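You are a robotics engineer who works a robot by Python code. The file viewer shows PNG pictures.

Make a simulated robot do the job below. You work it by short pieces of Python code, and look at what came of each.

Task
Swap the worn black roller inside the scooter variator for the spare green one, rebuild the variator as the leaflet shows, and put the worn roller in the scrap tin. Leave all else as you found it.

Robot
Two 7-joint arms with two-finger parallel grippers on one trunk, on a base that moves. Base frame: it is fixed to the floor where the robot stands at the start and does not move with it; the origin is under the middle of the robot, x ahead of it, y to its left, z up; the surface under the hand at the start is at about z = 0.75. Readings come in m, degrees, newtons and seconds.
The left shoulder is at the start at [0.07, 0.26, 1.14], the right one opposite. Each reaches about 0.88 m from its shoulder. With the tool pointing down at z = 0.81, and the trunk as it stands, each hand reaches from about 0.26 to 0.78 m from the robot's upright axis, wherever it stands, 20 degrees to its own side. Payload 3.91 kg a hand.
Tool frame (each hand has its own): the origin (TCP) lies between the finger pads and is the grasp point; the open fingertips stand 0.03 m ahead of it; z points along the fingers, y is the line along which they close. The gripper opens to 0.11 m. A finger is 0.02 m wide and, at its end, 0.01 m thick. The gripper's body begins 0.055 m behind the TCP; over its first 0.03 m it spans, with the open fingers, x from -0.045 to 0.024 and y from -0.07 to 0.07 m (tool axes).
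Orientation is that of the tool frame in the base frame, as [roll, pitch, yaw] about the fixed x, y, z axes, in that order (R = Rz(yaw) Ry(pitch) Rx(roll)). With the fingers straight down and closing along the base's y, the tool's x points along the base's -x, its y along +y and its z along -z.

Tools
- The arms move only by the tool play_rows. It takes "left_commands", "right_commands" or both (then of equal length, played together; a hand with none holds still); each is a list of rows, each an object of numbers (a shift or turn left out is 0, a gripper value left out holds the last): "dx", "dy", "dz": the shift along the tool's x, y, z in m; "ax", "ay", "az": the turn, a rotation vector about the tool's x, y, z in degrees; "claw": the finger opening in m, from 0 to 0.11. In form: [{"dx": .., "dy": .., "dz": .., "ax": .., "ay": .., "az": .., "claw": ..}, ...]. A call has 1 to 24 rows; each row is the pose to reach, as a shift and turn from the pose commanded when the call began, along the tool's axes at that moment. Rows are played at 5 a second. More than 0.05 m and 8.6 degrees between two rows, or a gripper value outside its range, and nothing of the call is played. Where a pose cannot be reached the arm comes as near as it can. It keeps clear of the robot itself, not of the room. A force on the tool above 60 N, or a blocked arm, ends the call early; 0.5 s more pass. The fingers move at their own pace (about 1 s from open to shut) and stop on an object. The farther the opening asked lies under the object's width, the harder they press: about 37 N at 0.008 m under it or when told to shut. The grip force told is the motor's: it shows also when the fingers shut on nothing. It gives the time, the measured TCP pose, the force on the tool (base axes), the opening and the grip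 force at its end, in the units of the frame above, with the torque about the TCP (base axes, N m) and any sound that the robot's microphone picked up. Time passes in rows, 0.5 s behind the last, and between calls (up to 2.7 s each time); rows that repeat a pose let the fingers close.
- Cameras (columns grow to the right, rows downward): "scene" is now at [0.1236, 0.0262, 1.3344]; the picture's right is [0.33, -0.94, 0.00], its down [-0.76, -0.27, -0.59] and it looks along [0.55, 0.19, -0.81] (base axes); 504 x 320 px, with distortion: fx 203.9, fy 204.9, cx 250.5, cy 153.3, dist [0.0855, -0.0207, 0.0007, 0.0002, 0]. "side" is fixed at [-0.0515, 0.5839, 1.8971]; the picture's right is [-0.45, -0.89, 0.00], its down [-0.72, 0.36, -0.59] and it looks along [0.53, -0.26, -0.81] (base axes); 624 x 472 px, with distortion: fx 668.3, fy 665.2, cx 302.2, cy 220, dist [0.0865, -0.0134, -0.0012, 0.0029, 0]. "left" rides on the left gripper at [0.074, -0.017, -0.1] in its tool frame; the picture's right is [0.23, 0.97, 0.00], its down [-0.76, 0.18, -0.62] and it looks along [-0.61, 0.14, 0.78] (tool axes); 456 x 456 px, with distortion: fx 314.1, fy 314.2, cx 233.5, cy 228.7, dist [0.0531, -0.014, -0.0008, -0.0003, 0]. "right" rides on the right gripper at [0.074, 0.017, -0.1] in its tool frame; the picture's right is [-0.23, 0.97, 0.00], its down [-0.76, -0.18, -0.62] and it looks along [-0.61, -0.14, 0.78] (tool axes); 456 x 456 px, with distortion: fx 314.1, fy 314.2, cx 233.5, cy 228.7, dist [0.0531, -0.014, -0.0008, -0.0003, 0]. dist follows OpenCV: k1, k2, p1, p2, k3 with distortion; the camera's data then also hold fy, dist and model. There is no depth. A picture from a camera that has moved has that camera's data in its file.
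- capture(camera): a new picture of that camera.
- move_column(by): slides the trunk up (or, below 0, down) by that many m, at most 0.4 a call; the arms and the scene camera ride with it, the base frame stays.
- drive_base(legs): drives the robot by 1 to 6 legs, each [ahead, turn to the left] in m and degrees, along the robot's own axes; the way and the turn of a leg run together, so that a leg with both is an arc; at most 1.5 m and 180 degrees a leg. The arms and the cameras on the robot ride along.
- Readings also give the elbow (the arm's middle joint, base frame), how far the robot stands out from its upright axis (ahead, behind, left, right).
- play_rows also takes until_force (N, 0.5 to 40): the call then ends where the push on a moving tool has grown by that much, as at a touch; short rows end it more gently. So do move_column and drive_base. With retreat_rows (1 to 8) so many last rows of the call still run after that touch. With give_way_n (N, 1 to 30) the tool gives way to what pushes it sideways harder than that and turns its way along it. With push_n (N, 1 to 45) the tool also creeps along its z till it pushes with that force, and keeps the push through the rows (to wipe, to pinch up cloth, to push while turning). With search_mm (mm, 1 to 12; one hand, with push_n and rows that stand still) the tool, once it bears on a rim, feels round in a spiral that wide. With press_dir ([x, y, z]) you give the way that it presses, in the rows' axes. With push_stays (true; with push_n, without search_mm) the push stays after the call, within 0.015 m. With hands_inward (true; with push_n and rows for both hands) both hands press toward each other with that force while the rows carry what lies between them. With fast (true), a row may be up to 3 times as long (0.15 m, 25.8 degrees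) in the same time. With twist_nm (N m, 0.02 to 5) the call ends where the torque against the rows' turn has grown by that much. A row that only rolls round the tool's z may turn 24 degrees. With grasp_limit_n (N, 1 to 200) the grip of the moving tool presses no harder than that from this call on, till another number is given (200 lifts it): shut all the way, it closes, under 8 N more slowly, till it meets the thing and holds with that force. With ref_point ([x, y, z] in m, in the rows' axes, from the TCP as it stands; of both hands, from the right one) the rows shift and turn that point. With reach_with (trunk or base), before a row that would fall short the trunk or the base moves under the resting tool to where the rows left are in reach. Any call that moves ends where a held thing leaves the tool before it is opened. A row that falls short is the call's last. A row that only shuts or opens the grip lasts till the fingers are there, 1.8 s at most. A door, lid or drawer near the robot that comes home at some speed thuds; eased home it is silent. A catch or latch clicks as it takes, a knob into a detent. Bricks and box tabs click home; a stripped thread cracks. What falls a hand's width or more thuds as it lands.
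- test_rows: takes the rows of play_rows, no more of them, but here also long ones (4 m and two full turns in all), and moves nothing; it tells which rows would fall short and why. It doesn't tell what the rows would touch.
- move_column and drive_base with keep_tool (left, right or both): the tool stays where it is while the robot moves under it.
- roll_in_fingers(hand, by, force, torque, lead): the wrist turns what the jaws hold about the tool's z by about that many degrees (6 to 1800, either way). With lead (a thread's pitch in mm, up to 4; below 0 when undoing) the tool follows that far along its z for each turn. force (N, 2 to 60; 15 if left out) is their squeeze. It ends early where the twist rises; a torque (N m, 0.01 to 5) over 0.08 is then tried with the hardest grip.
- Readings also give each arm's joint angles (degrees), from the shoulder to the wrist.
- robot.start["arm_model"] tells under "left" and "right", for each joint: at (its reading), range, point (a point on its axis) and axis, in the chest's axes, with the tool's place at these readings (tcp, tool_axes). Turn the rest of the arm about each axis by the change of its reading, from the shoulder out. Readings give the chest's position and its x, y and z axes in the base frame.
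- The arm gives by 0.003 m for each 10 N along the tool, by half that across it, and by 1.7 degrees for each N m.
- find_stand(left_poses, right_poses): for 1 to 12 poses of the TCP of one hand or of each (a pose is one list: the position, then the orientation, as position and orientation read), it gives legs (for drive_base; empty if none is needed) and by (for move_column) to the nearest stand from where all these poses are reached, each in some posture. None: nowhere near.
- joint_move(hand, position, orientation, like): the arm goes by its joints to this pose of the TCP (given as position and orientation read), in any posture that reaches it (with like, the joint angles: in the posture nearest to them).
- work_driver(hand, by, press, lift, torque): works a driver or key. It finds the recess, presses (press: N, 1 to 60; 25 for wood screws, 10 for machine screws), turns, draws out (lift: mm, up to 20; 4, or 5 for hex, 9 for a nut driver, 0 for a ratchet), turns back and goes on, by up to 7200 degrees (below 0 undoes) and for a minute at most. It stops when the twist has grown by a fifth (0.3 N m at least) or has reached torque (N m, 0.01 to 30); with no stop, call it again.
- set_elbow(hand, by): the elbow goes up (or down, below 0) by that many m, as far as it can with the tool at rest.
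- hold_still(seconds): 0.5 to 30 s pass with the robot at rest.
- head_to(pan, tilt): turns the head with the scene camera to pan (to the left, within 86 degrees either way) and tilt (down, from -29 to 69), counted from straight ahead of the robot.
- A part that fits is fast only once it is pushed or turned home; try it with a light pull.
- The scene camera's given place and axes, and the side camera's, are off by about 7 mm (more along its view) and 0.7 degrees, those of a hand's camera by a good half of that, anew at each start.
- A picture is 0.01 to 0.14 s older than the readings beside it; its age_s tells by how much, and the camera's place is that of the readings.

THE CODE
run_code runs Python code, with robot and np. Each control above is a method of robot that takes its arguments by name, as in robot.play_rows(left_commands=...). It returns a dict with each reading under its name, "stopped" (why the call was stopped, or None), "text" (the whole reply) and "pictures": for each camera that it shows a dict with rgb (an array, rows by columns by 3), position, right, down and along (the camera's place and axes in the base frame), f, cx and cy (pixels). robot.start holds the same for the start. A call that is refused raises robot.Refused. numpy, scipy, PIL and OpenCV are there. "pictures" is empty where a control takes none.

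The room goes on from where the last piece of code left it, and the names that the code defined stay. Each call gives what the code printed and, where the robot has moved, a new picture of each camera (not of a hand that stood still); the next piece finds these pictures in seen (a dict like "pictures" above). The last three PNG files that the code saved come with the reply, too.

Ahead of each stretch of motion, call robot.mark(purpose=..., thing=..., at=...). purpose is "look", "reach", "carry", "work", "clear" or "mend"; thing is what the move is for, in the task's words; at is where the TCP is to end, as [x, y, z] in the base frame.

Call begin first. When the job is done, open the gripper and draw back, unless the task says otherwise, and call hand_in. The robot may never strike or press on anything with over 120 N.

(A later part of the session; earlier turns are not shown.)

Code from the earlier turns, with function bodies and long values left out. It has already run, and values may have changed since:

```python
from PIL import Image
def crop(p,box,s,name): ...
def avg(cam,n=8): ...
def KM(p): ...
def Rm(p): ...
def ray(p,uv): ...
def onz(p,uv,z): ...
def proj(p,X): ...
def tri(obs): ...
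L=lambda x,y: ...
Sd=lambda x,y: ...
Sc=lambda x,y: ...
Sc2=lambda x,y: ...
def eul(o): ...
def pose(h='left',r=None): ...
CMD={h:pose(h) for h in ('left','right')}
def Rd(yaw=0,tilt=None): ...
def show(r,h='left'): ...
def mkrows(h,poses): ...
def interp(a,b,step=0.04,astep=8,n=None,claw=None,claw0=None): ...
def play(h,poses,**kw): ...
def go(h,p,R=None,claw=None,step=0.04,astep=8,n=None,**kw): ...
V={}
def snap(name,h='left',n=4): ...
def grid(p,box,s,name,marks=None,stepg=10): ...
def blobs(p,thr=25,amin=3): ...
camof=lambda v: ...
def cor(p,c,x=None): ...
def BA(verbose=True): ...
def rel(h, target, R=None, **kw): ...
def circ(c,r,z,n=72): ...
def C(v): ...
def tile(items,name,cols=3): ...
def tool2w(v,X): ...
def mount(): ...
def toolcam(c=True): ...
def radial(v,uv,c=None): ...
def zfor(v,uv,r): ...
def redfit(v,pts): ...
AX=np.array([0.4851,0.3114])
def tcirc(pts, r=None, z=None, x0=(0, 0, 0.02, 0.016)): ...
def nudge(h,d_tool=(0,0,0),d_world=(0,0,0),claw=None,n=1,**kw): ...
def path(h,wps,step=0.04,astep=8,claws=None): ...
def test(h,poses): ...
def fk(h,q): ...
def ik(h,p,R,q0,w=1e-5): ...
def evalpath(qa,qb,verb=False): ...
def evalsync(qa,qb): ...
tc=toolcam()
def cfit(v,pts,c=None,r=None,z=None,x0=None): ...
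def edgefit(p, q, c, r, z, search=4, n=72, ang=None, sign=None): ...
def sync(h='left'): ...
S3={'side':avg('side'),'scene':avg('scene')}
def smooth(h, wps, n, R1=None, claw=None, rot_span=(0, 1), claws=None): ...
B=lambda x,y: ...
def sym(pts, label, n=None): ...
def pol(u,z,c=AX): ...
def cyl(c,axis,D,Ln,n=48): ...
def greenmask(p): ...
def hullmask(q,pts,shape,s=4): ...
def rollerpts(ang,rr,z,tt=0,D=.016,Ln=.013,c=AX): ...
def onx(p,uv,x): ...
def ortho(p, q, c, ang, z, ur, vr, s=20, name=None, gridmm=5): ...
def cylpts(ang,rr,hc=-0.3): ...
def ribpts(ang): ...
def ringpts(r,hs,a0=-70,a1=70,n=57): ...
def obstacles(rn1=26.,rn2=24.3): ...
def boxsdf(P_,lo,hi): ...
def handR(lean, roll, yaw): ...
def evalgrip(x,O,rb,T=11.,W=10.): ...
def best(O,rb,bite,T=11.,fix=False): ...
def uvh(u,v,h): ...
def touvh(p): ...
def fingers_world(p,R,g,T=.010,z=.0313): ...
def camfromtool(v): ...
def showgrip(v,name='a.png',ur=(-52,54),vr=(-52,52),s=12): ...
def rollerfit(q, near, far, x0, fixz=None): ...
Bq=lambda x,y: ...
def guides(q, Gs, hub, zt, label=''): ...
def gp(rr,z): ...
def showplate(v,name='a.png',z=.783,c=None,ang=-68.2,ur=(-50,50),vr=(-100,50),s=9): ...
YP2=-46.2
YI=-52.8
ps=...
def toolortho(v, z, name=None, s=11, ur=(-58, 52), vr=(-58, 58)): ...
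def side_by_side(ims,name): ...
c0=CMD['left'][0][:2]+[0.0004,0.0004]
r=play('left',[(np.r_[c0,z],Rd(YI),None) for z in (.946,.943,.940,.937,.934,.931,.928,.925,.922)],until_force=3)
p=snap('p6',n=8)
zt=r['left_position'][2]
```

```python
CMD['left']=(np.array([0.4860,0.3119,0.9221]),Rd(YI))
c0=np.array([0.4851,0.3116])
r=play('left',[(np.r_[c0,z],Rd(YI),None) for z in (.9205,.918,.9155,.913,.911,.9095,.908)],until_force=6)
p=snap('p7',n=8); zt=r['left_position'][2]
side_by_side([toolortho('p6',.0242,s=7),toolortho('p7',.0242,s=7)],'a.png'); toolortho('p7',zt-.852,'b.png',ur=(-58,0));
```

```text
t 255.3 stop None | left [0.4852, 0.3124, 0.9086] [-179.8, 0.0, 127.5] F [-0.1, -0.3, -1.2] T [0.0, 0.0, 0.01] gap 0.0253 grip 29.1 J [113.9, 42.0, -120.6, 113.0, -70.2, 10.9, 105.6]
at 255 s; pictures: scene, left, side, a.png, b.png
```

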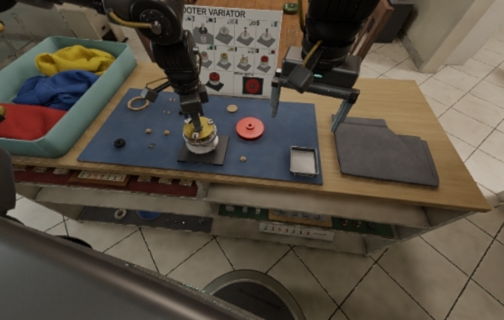

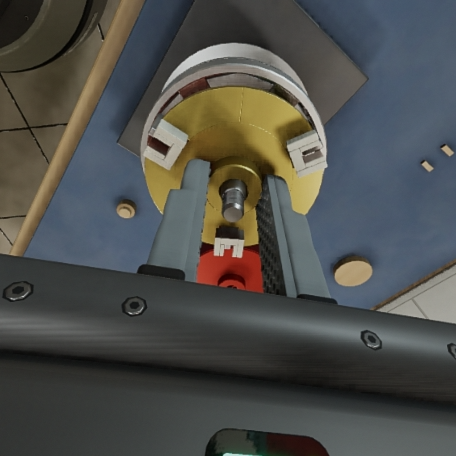

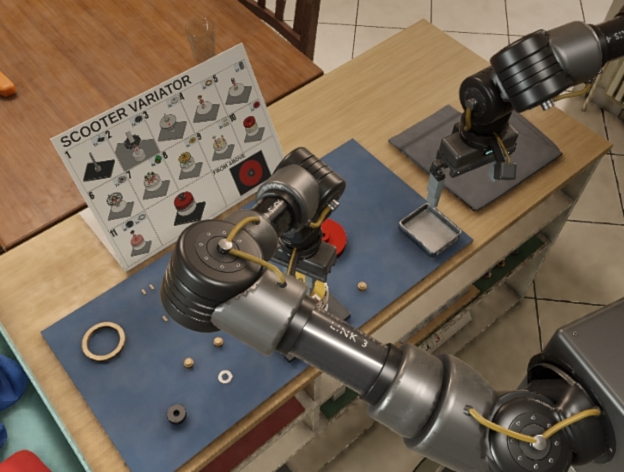

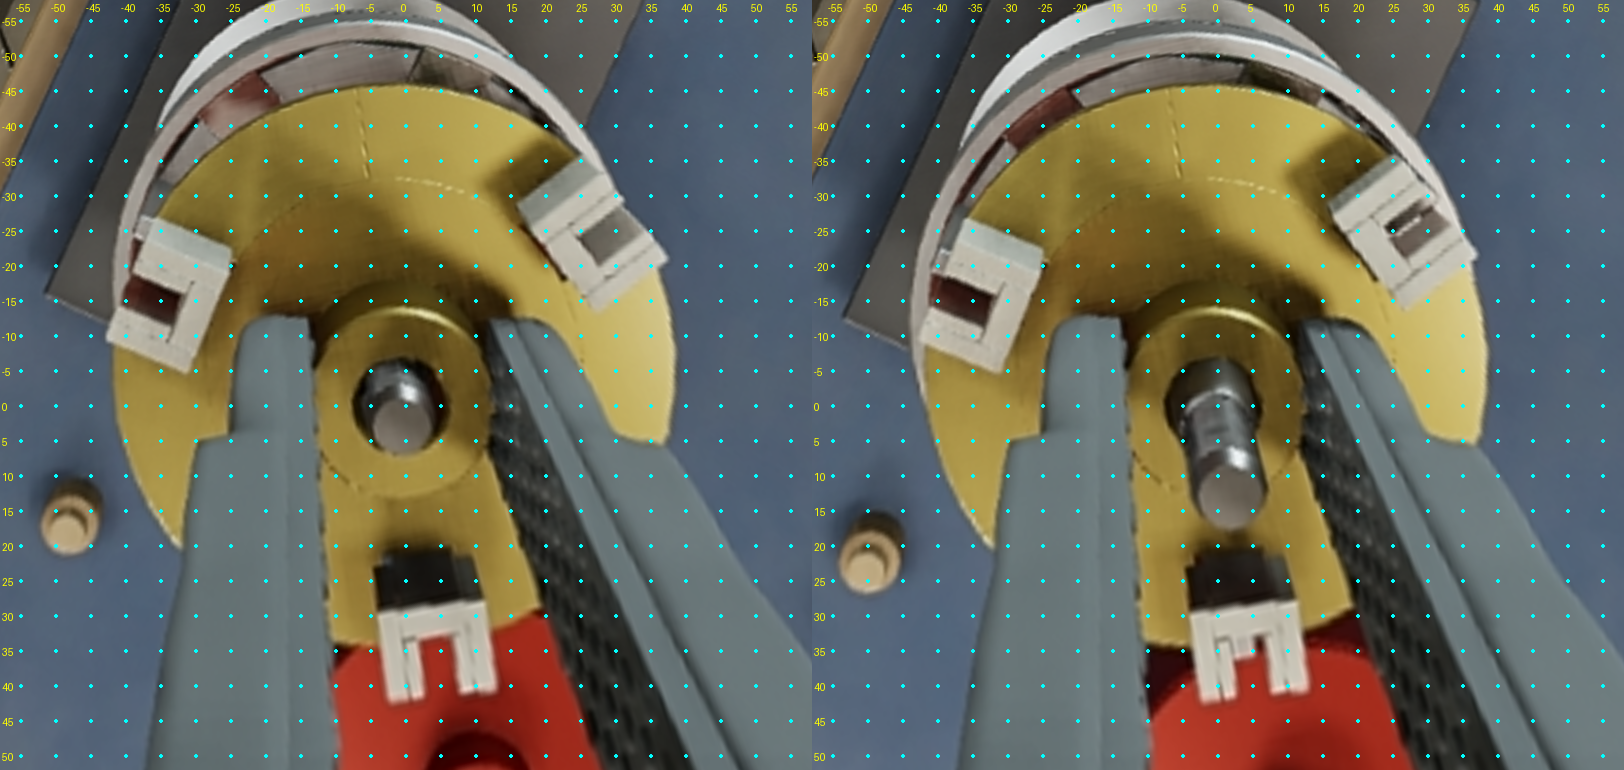

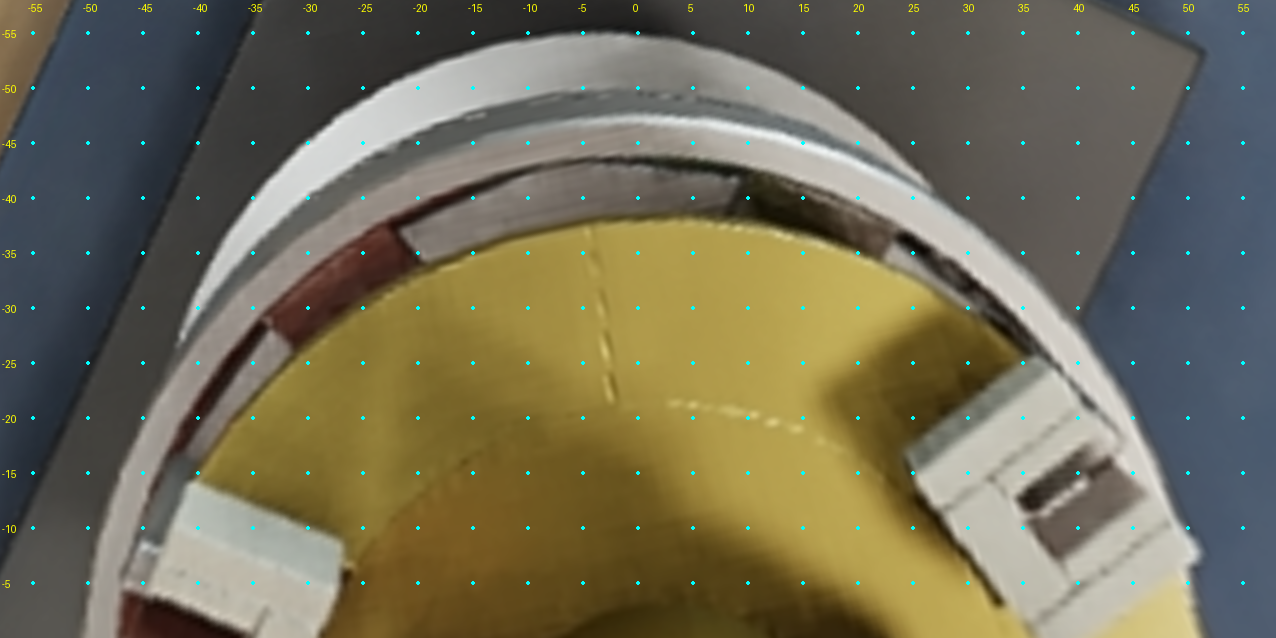

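```python
def tri_row(vs,box,s): return [(V[v],box,s) for v in vs]
vs=['p6','p7','r5']
tile(tri_row(vs,(278,122,334,186),9)+tri_row(vs,(136,108,192,172),9),'a.png',cols=3)
tile(tri_row(vs,(198,215,254,265),9),'b.png',cols=3)
```

```text
at 255 s; pictures: a.png, b.png
```

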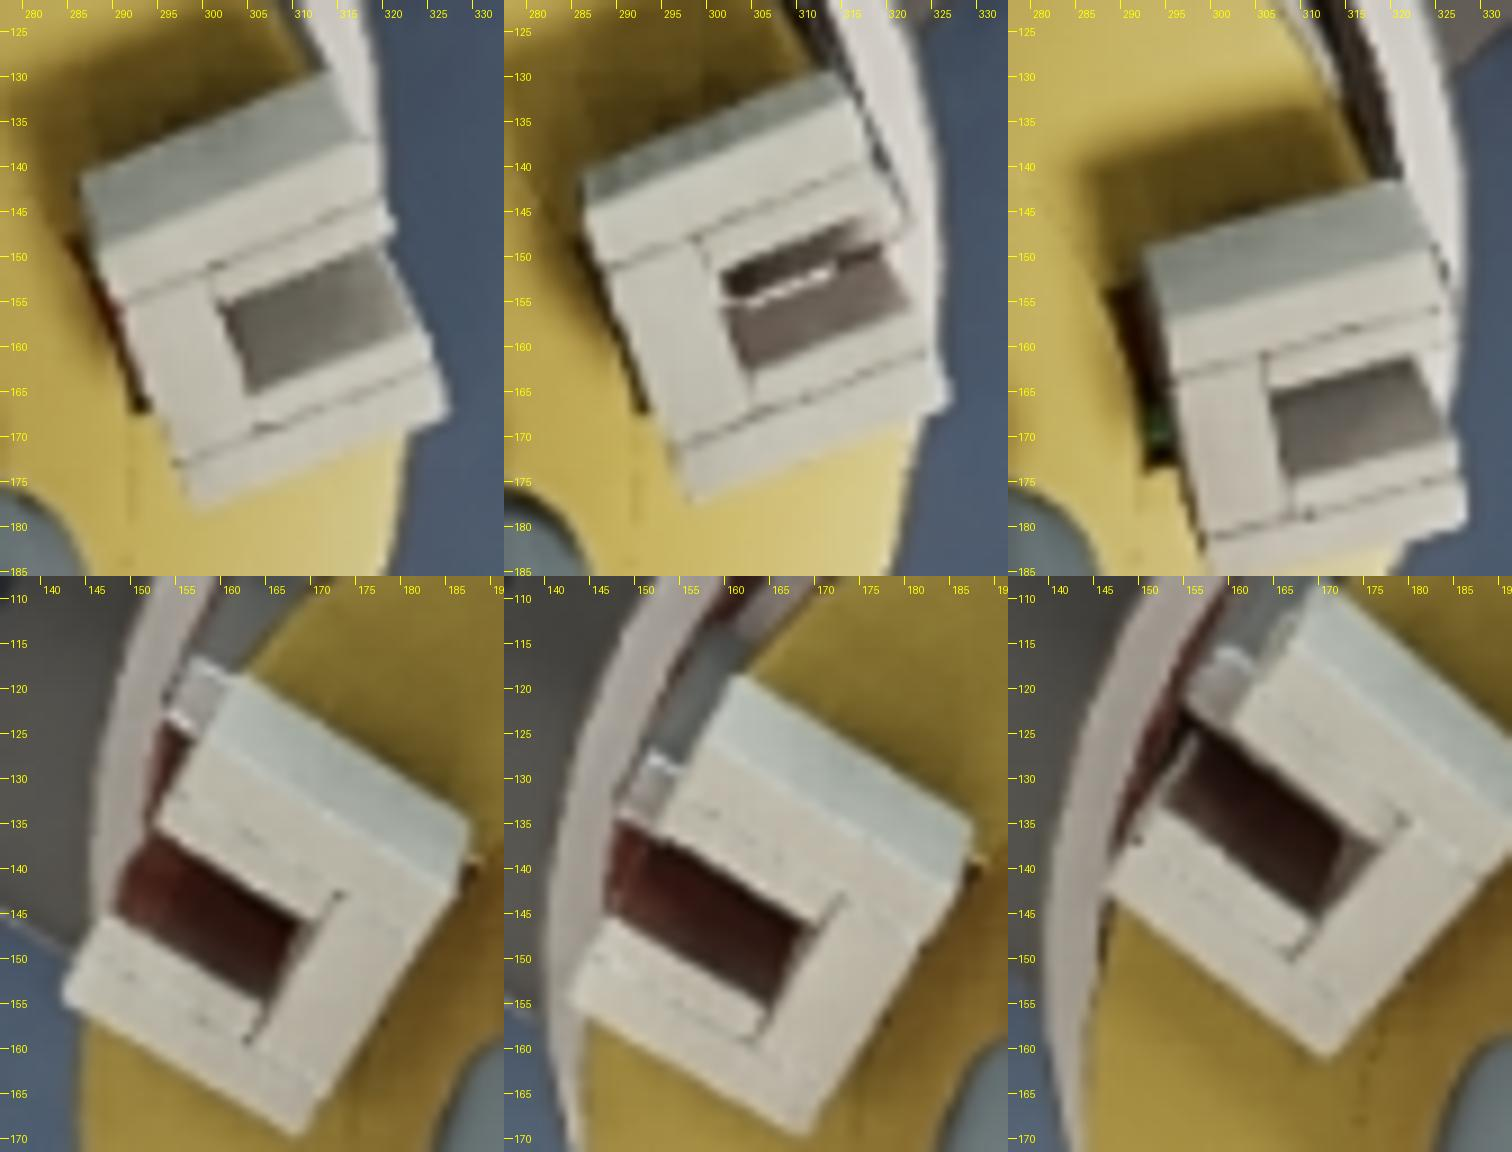

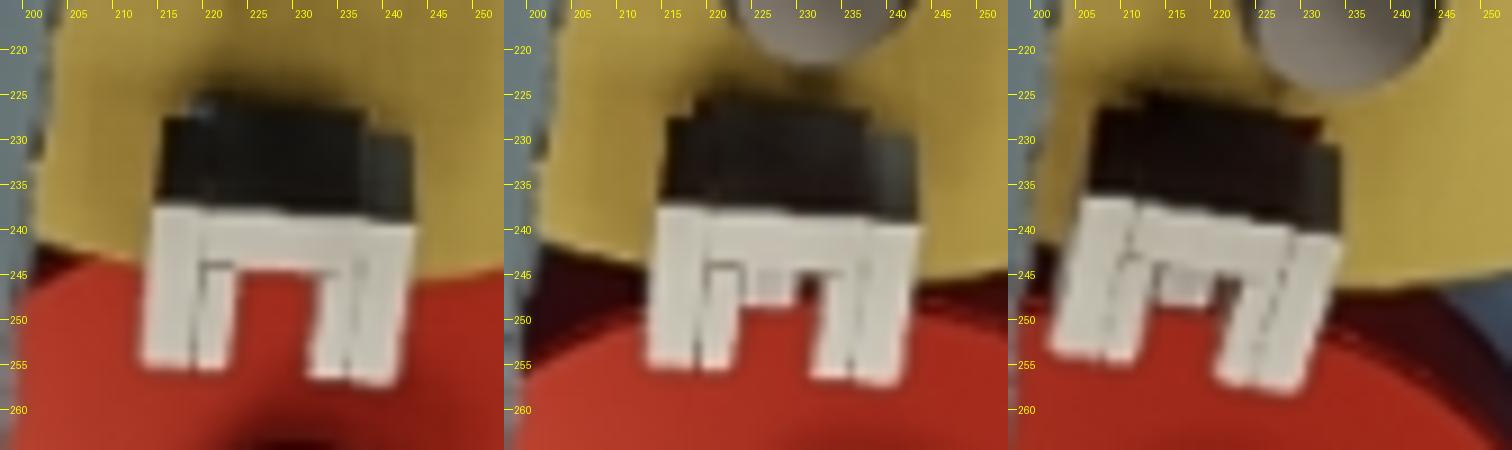

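```python
robot.mark(purpose='mend',thing='ramp plate guide',at=[0.4856,0.3109,0.909])
YI2=YI-0.8
c1=c0+Rd(YI).apply([-0.0009,0,0])[:2]
r=play('left',[(np.r_[(c0+c1)/2,.9088],Rd(YI-.4),None),(np.r_[c1,.9088],Rd(YI2),None)])
p=snap('p8',n=8); zt=r['left_position'][2]
side_by_side([toolortho('p7',.0242,s=7),toolortho('p8',.0242,s=7)],'a.png'); toolortho('p8',zt-.852,'b.png',ur=(-58,0));
```

```text
t 256.2 stop None | left [0.4874, 0.3116, 0.9096] [-179.9, 0.1, 126.2] F [-1.4, 0.7, 0.0] T [0.0, 0.07, 0.02] gap 0.0253 grip 28.4 J [114.0, 41.9, -120.5, 113.1, -70.3, 10.9, 104.6]
at 256 s; pictures: scene, side, a.png, b.png
```

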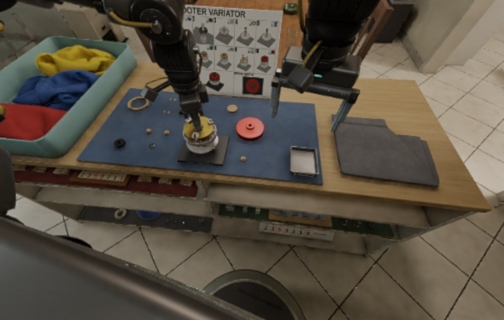

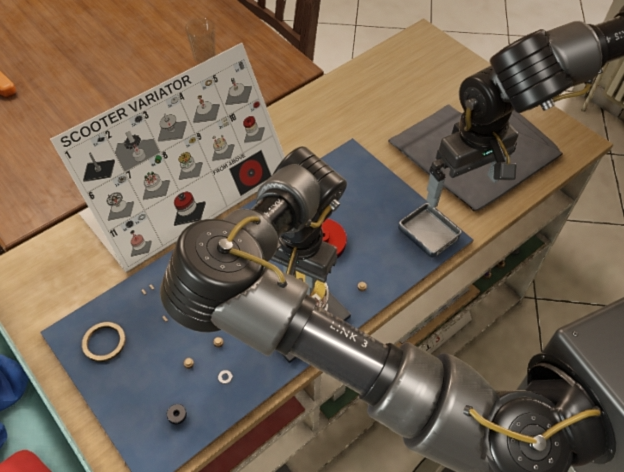

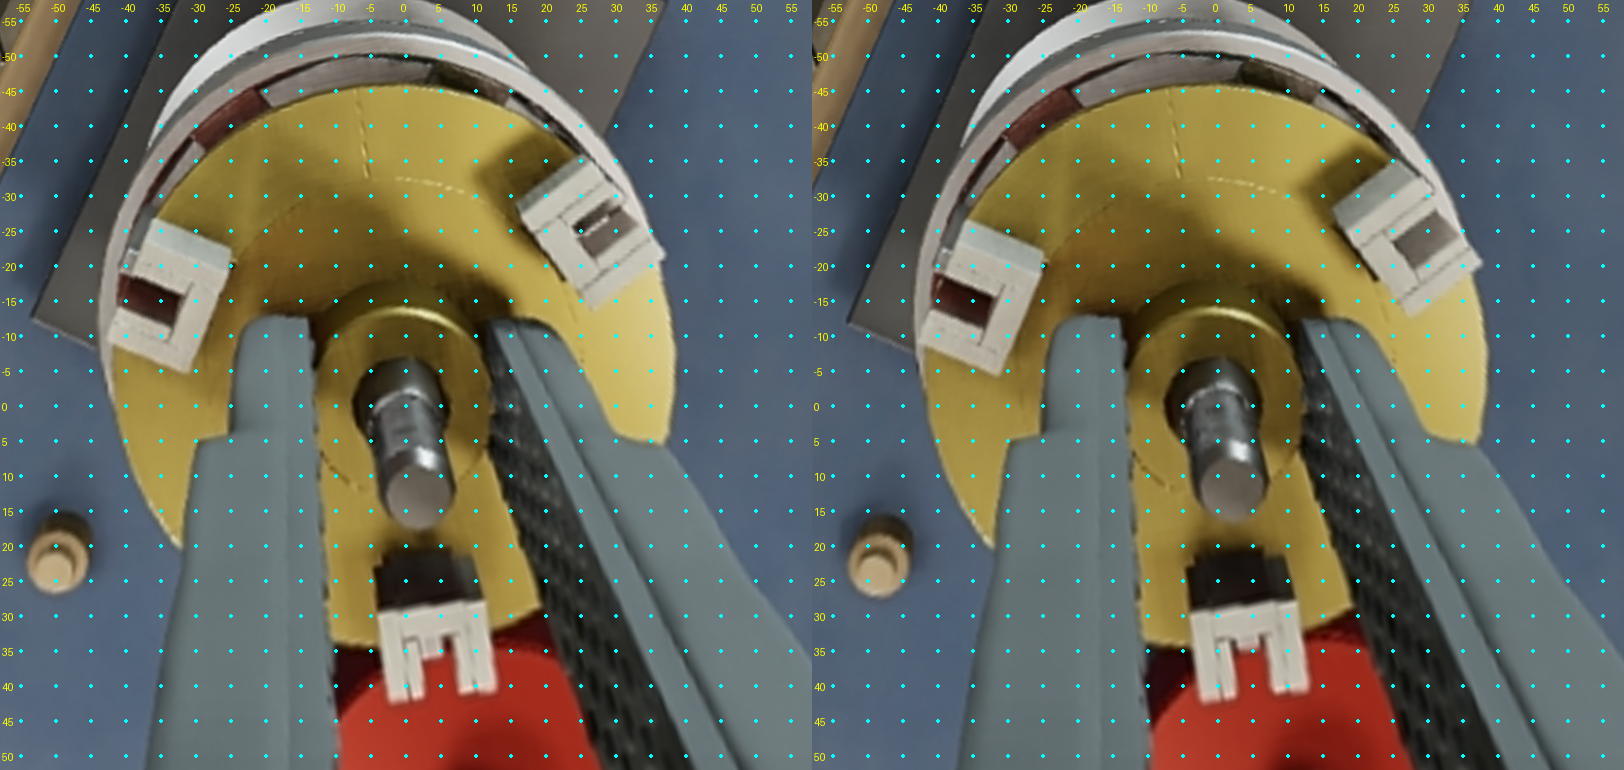

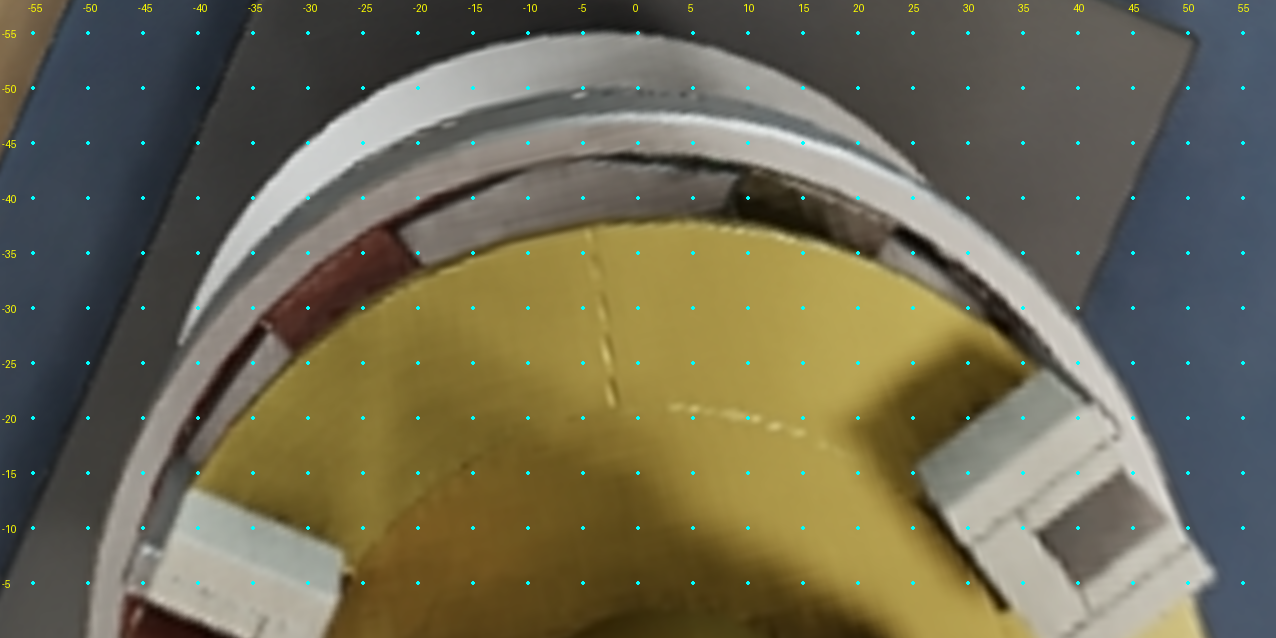

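```python
robot.mark(purpose='carry',thing='ramp plate',at=[*AX,0.898])
c2=np.array([0.4850,0.3113])
r=play('left',[(np.r_[c1,.9075],Rd(YI2),None),(np.r_[(c1+c2)/2,.906],Rd(YI2),None),(np.r_[c2,.9045],Rd(YI2),None),(np.r_[c2,.903],Rd(YI2),None)],until_force=6)
p=snap('p9',n=8); zt=r['left_position'][2]
toolortho('p9',.0242,'a.png');
```

```text
t 257.5 stop None | left [0.4852, 0.3121, 0.9034] [-179.8, 0.1, 126.1] F [-0.3, 0.9, 0.1] T [-0.01, -0.02, 0.02] gap 0.0253 grip 28.5 J [113.2, 42.1, -120.6, 113.2, -69.9, 10.1, 104.5]
at 257 s; pictures: scene, left, side, a.png
```

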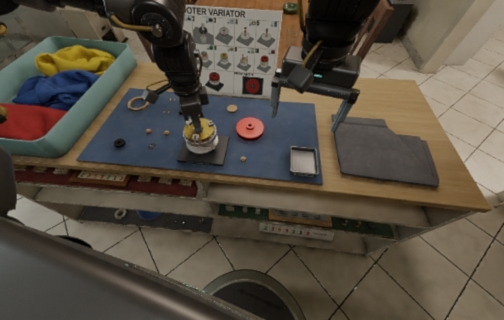

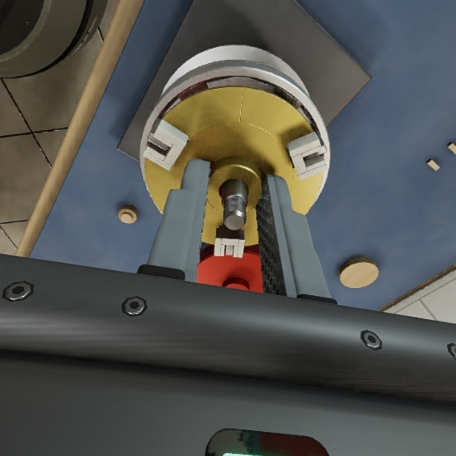

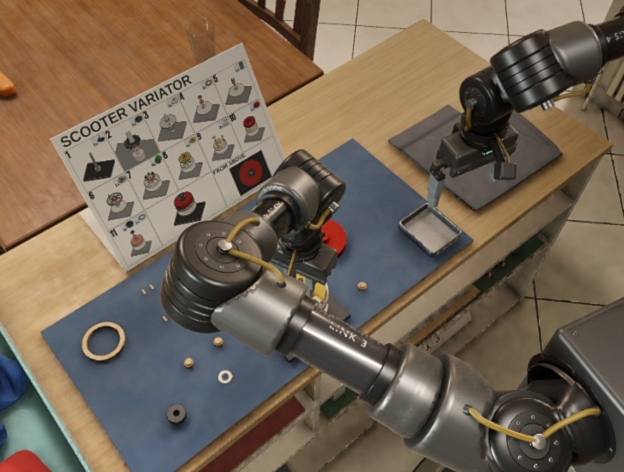

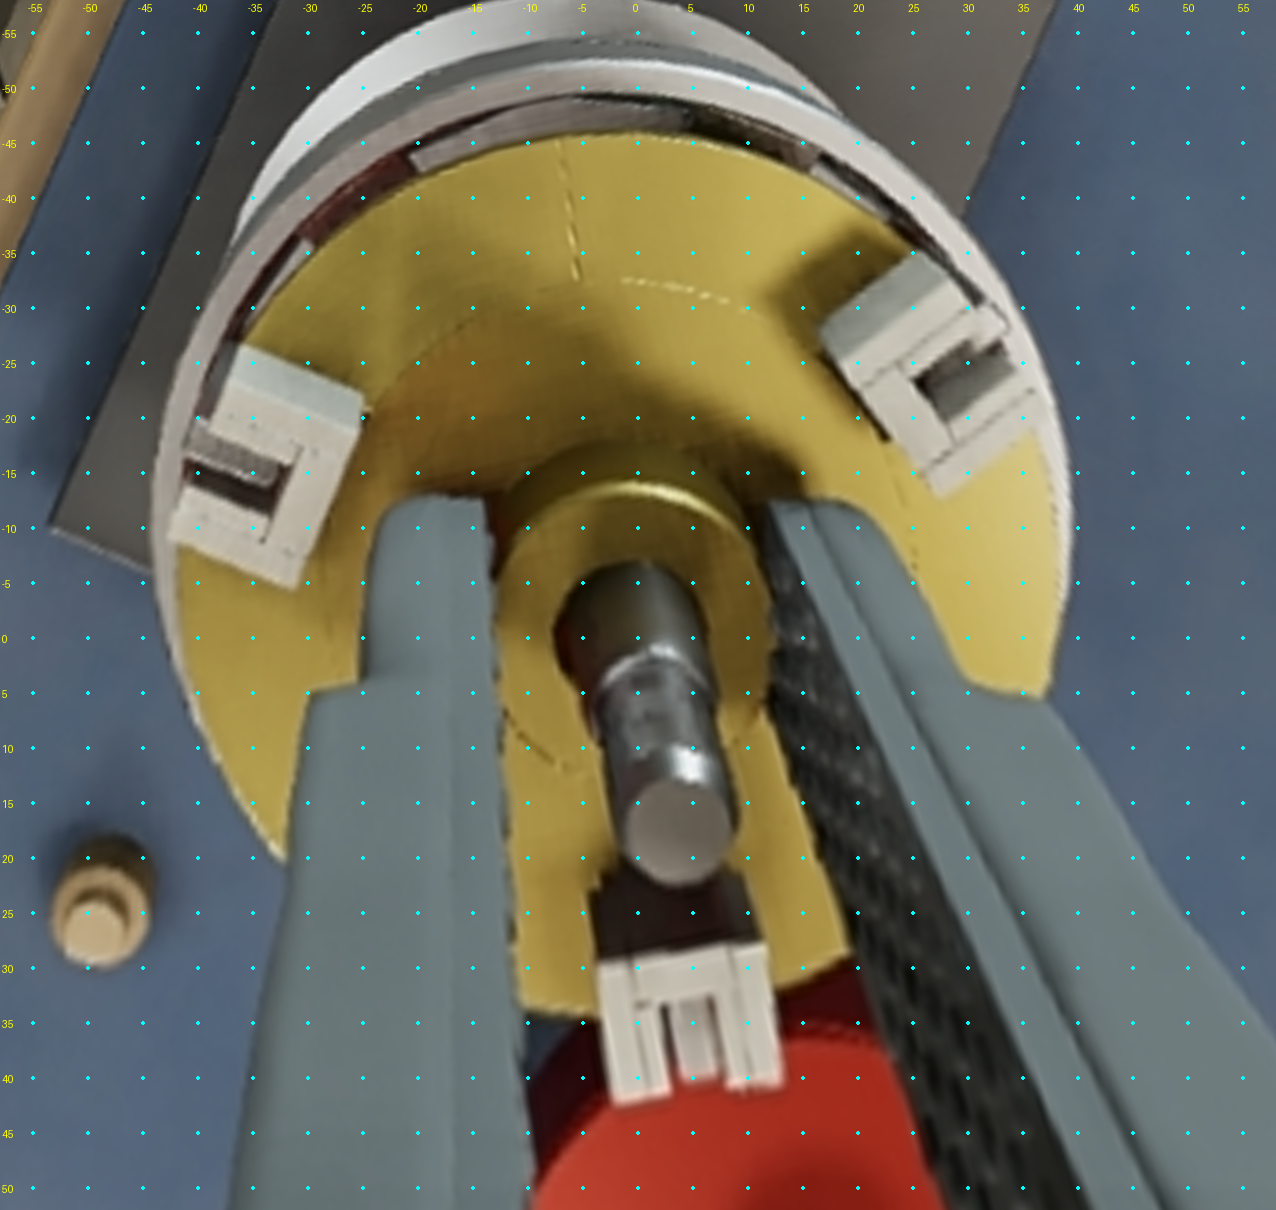

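```python
r=play('left',[(np.r_[c2+[.0001,.0002],z],Rd(YI2),None) for z in (.9015,.900,.8985,.897,.8955,.894)],until_force=6)
p=snap('p10',n=8); zt=r['left_position'][2]
side_by_side([toolortho('r4',.0242,s=7),toolortho('p10',.0242,s=7)],'a.png')
```

```text
t 259.0 stop stopped in row 5 (left hand): the force on the tool changed by as much as was asked; the commanded pose now lies on the row's line, as far along as the tool got | left [0.485, 0.3127, 0.9002] [-179.9, 0.2, 126.1] F [0.4, -0.1, 1.6] T [0.01, 0.03, 0.02] gap 0.0253 grip 28.5 J [112.8, 42.2, -120.6, 113.1, -69.8, 9.8, 104.3]
at 259 s; pictures: scene, side, a.png
```

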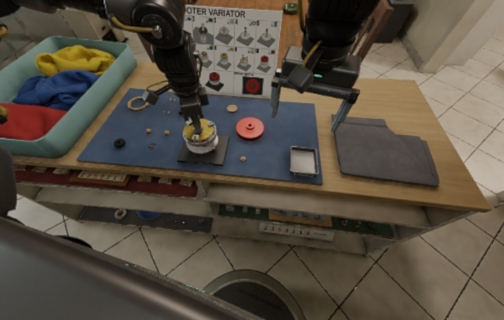

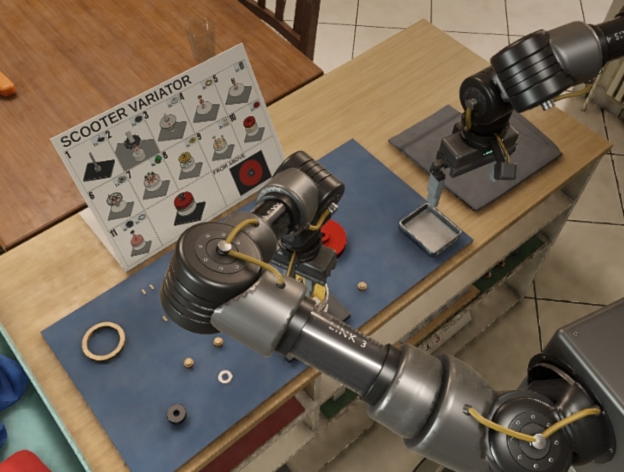

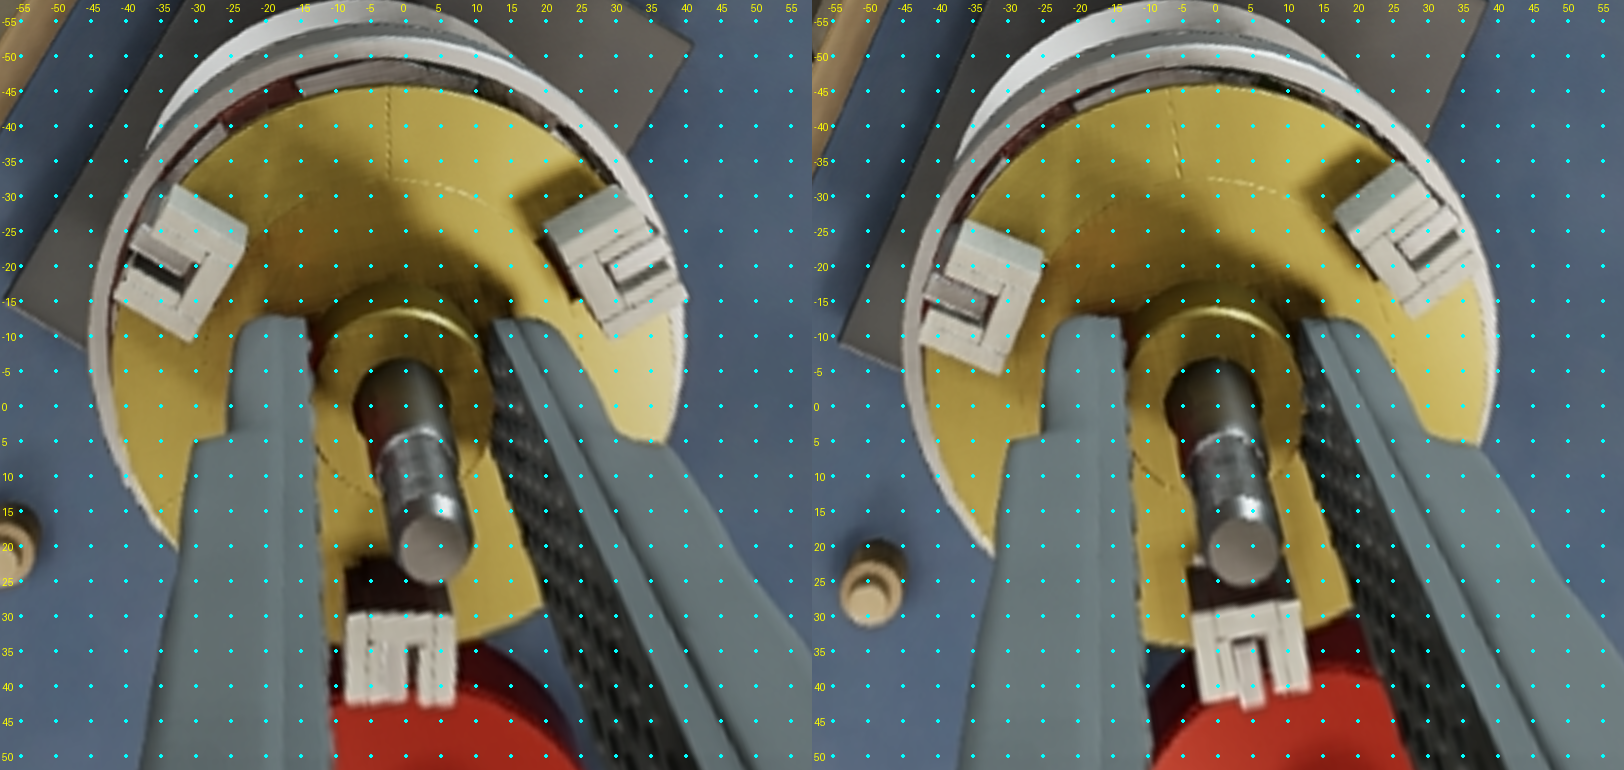

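```python
c3=np.array([0.4851,0.3120]); CMD['left']=(np.r_[c3,.8995],Rd(YI2))
robot.mark(purpose='clear',thing='ramp plate',at=[*AX,0.945])
r=play('left',[(np.r_[c3,z],Rd(YI2),0.030) for z in (.8995,.9005,.903,.907,.912,.921,.934,.945)])
p=snap('p11',n=8); zt=r['left_position'][2]
toolortho('p11',zt-.875,'a.png');
```

```text
t 261.2 stop None | left [0.4849, 0.3122, 0.9454] [-179.9, 0.2, 126.1] F [-0.3, -0.6, -0.2] T [-0.04, -0.01, 0.02] gap 0.0303 grip 0.1 J [117.7, 42.4, -118.2, 113.7, -73.8, 15.0, 104.6]
at 261 s; pictures: scene, left, side, a.png
```

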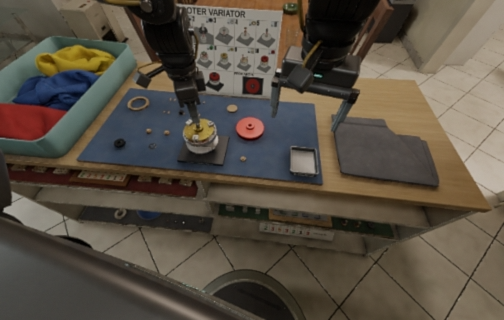

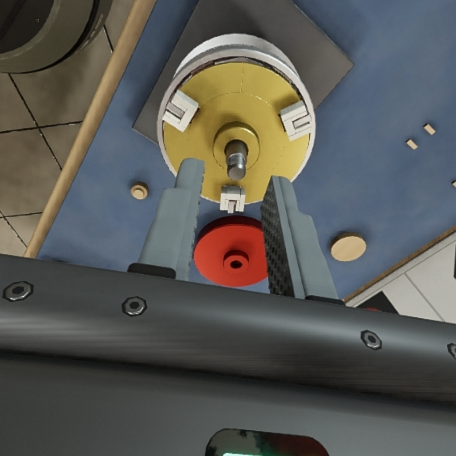

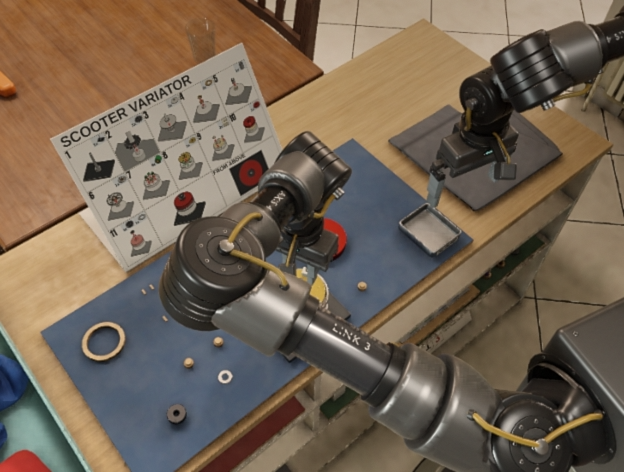

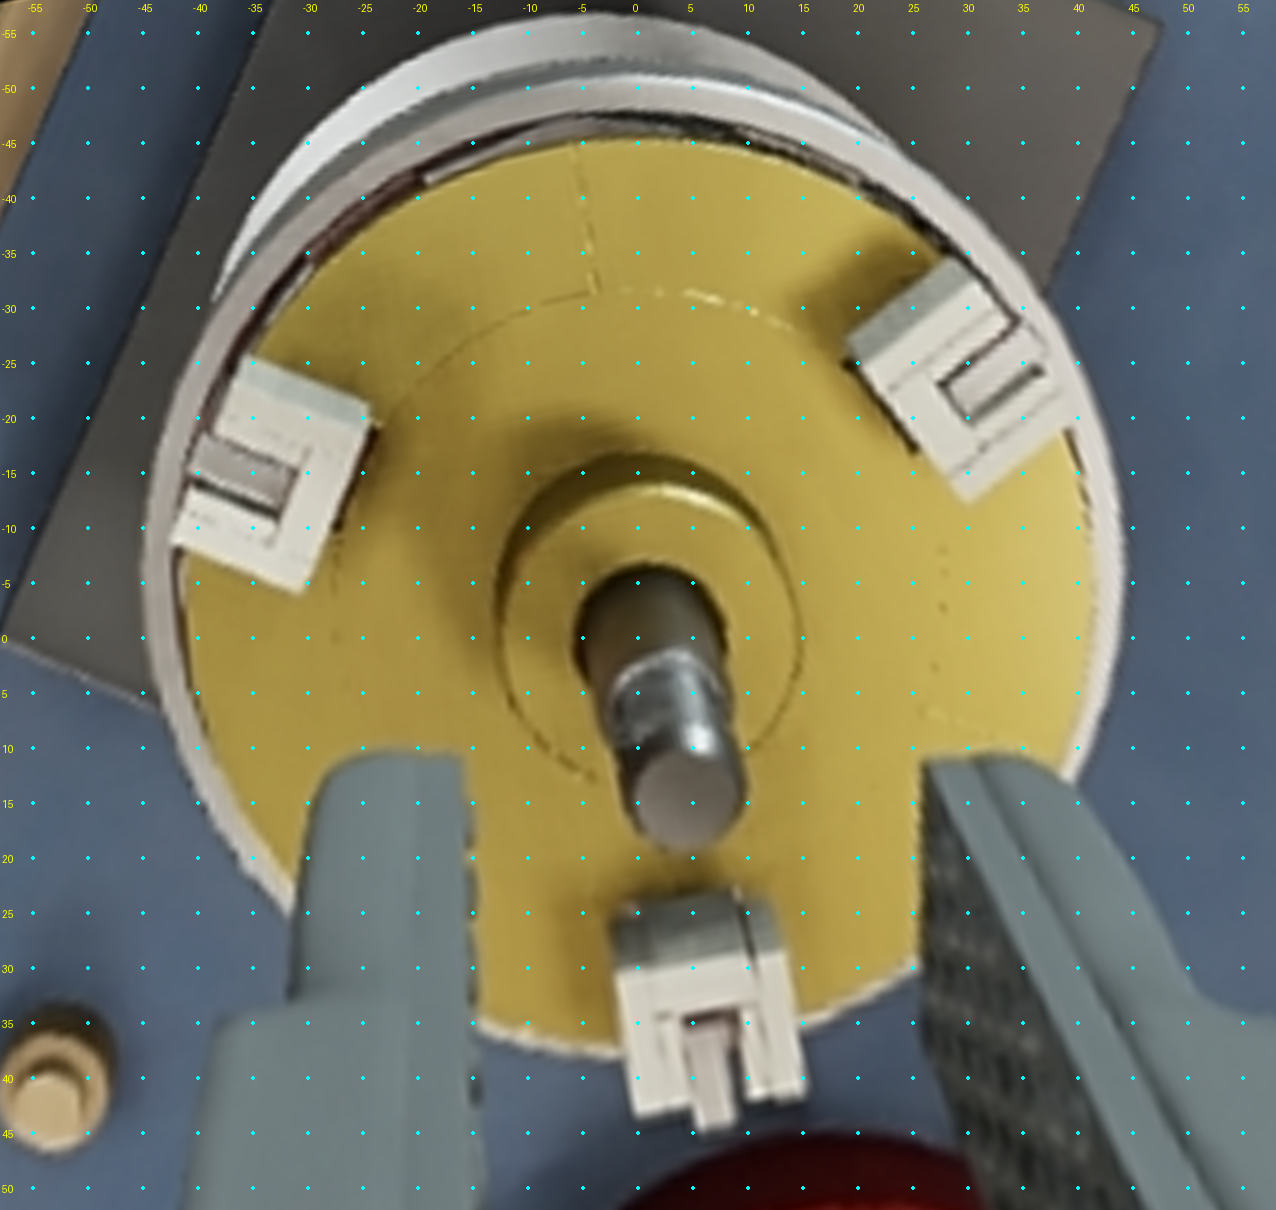

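```python
CV=np.array([0.6226,0.1955])
robot.mark(purpose='reach',thing='variator cover',at=[*CV,0.815])
ps=smooth('left',[[.53,.275,.948],[.595,.218,.91],[*CV,.86],[*CV,.832]],12,R1=Rd(-20),claw=0.040,rot_span=(0,.85))+[(np.r_[CV,.828],Rd(-20),None)]
r=play('left',ps)
p=snap('d1',n=4); zt=r['left_position'][2]
grid(p,(170,120,300,240),7,'a.png',marks=proj(tc,circ((0,0),.0148,zt-.8145+.0225)))
S5={'side':avg('side',12)}
tile([(S3['side'],(262,255,340,338),9),(S5['side'],(262,255,340,338),9)],'b.png',cols=2)
```

```text
t 264.2 stop None | left [0.6231, 0.1969, 0.8292] [-180.0, -0.1, 159.9] F [-1.2, 1.0, 0.5] T [-0.03, -0.02, 0.0] gap 0.0406 grip 0.1 J [98.2, 14.8, -120.2, 70.5, -65.8, 16.6, 127.0]
at 264 s; pictures: scene, left, side, a.png, b.png
```

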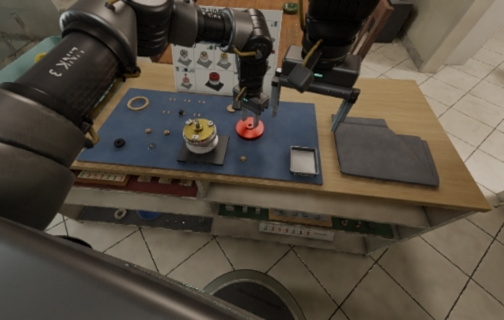

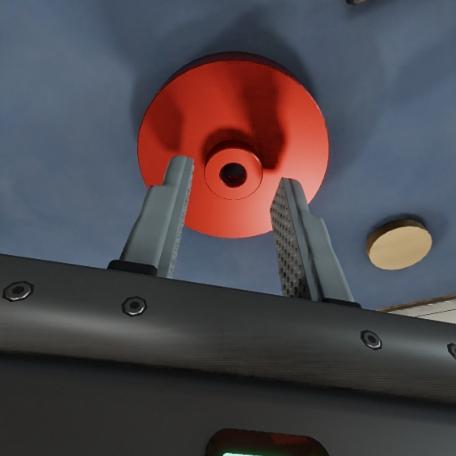

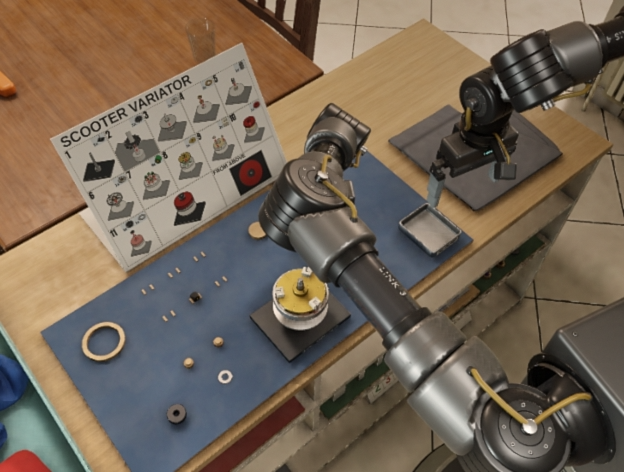

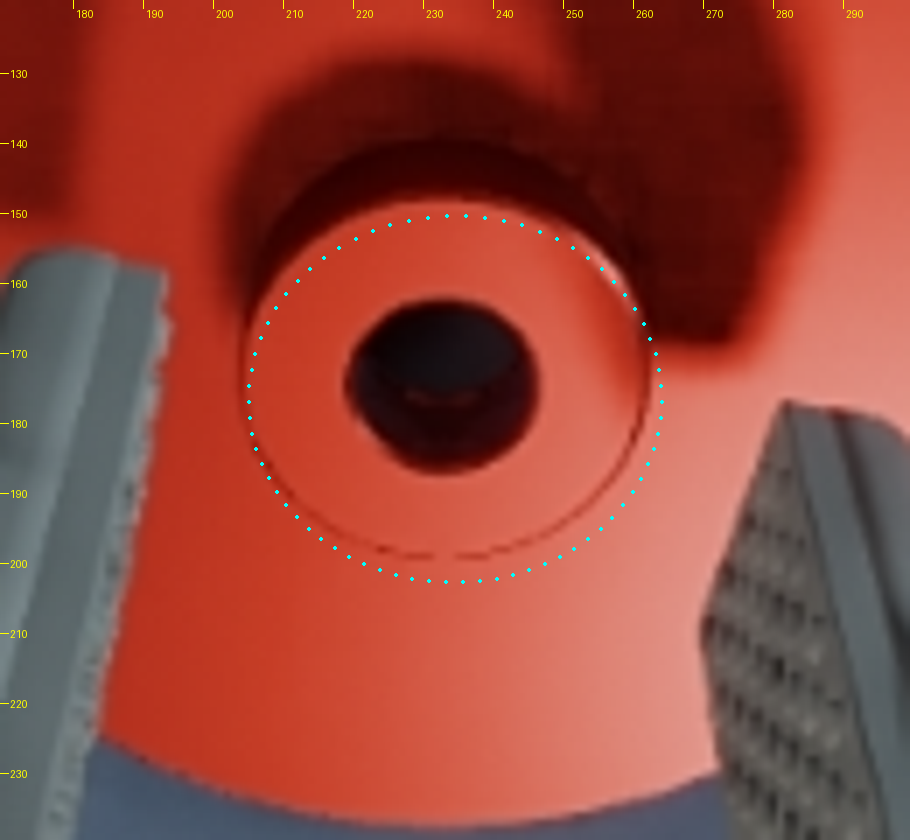

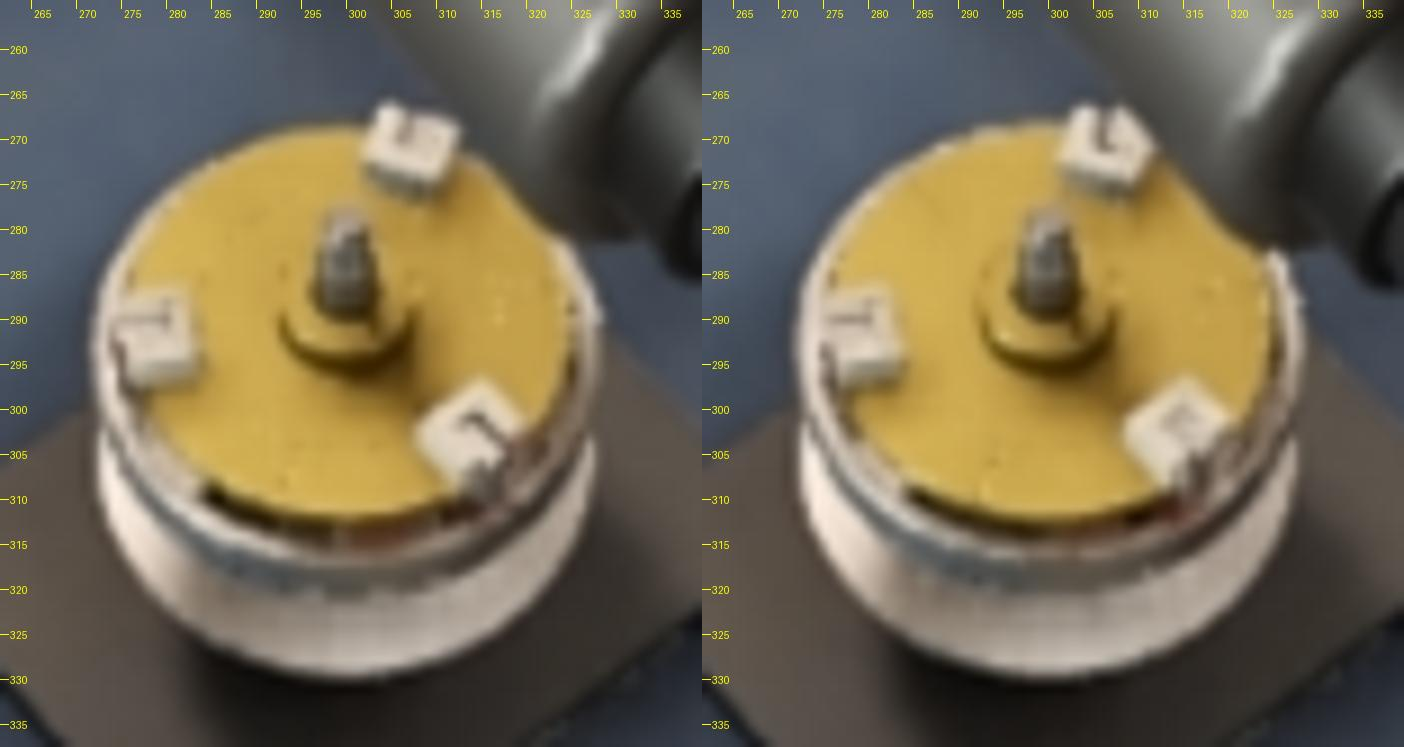

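```python
print(pose('left'), CMD['left'])
print(sorted(V.keys()))
```

```text
(array([0.6231, 0.1969, 0.8292]), Rotation.from_matrix(array([[-0.9391,  0.3437, -0.0016],
                            [ 0.3437,  0.9391,  0.0006],
                            [ 0.0017, -0.    , -1.    ]]))) (array([0.6226, 0.1955, 0.828 ]), Rotation.from_matrix(array([[-0.9397,  0.342 ,  0.    ],
                            [ 0.342 ,  0.9397,  0.    ],
                            [ 0.    ,  0.    , -1.    ]])))
['c1', 'c2', 'c3', 'c4', 'c5', 'coverdown', 'd1', 'g1', 'g2', 'g3', 'g4', 'g5', 'g6', 'g7', 'k1', 'k2', 'k3', 'k4', 'k5', 'k6', 'k7', 'k8', 'k9', 'm1', 'm2', 'm3', 'nutdown', 'p1', 'p10', 'p11', 'p2', 'p3', 'p4', 'p5', 'p6', 'p7', 'p8', 'p9', 'r1', 'r10', 'r2', 'r3', 'r4', 'r5', 'r6', 'r7', 'r8', 'r9', 'right', 's0', 'scene', 'side', 'v1', 'v10', 'v2', 'v3', 'v4', 'v5', 'v6', 'v7', 'v8', 'v9', 'w1', 'w2', 'w3', 'w4', 'w5', 'w6', 'w7', 'w8', 'washerdown']
at 264 s; pictures: none, as the robot has not moved
```

```python
snap('c5b')
for k in ['c3','c4','coverdown','c5','c5b']:
    print(k, V[k]['tp'], V[k]['tR'].as_euler('xyz',degrees=True).round(1), V[k]['gap'])
side_by_side([Image.fromarray(V[k]['rgb']) for k in ['c3','coverdown','c5b']],'a.png')
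s=avg('side',4); Image.fromarray(s['rgb']).resize((1248,944),Image.LANCZOS).save('b.png')
```

```text
c3 [0.486  0.311  0.9095] [179.9   0.  160.1] 0.0285
c4 [0.4859 0.3126 0.9658] [-180.    0.  160.] 0.0284
coverdown [0.6224 0.1962 0.8539] [-180.    0.  160.] 0.0436
c5 [0.6228 0.1955 0.815 ] [-180.    -0.1  160. ] 0.0284
c5b [0.6231 0.1969 0.8292] [-180.    -0.1  159.9] 0.0406
at 264 s; pictures: a.png, b.png
```

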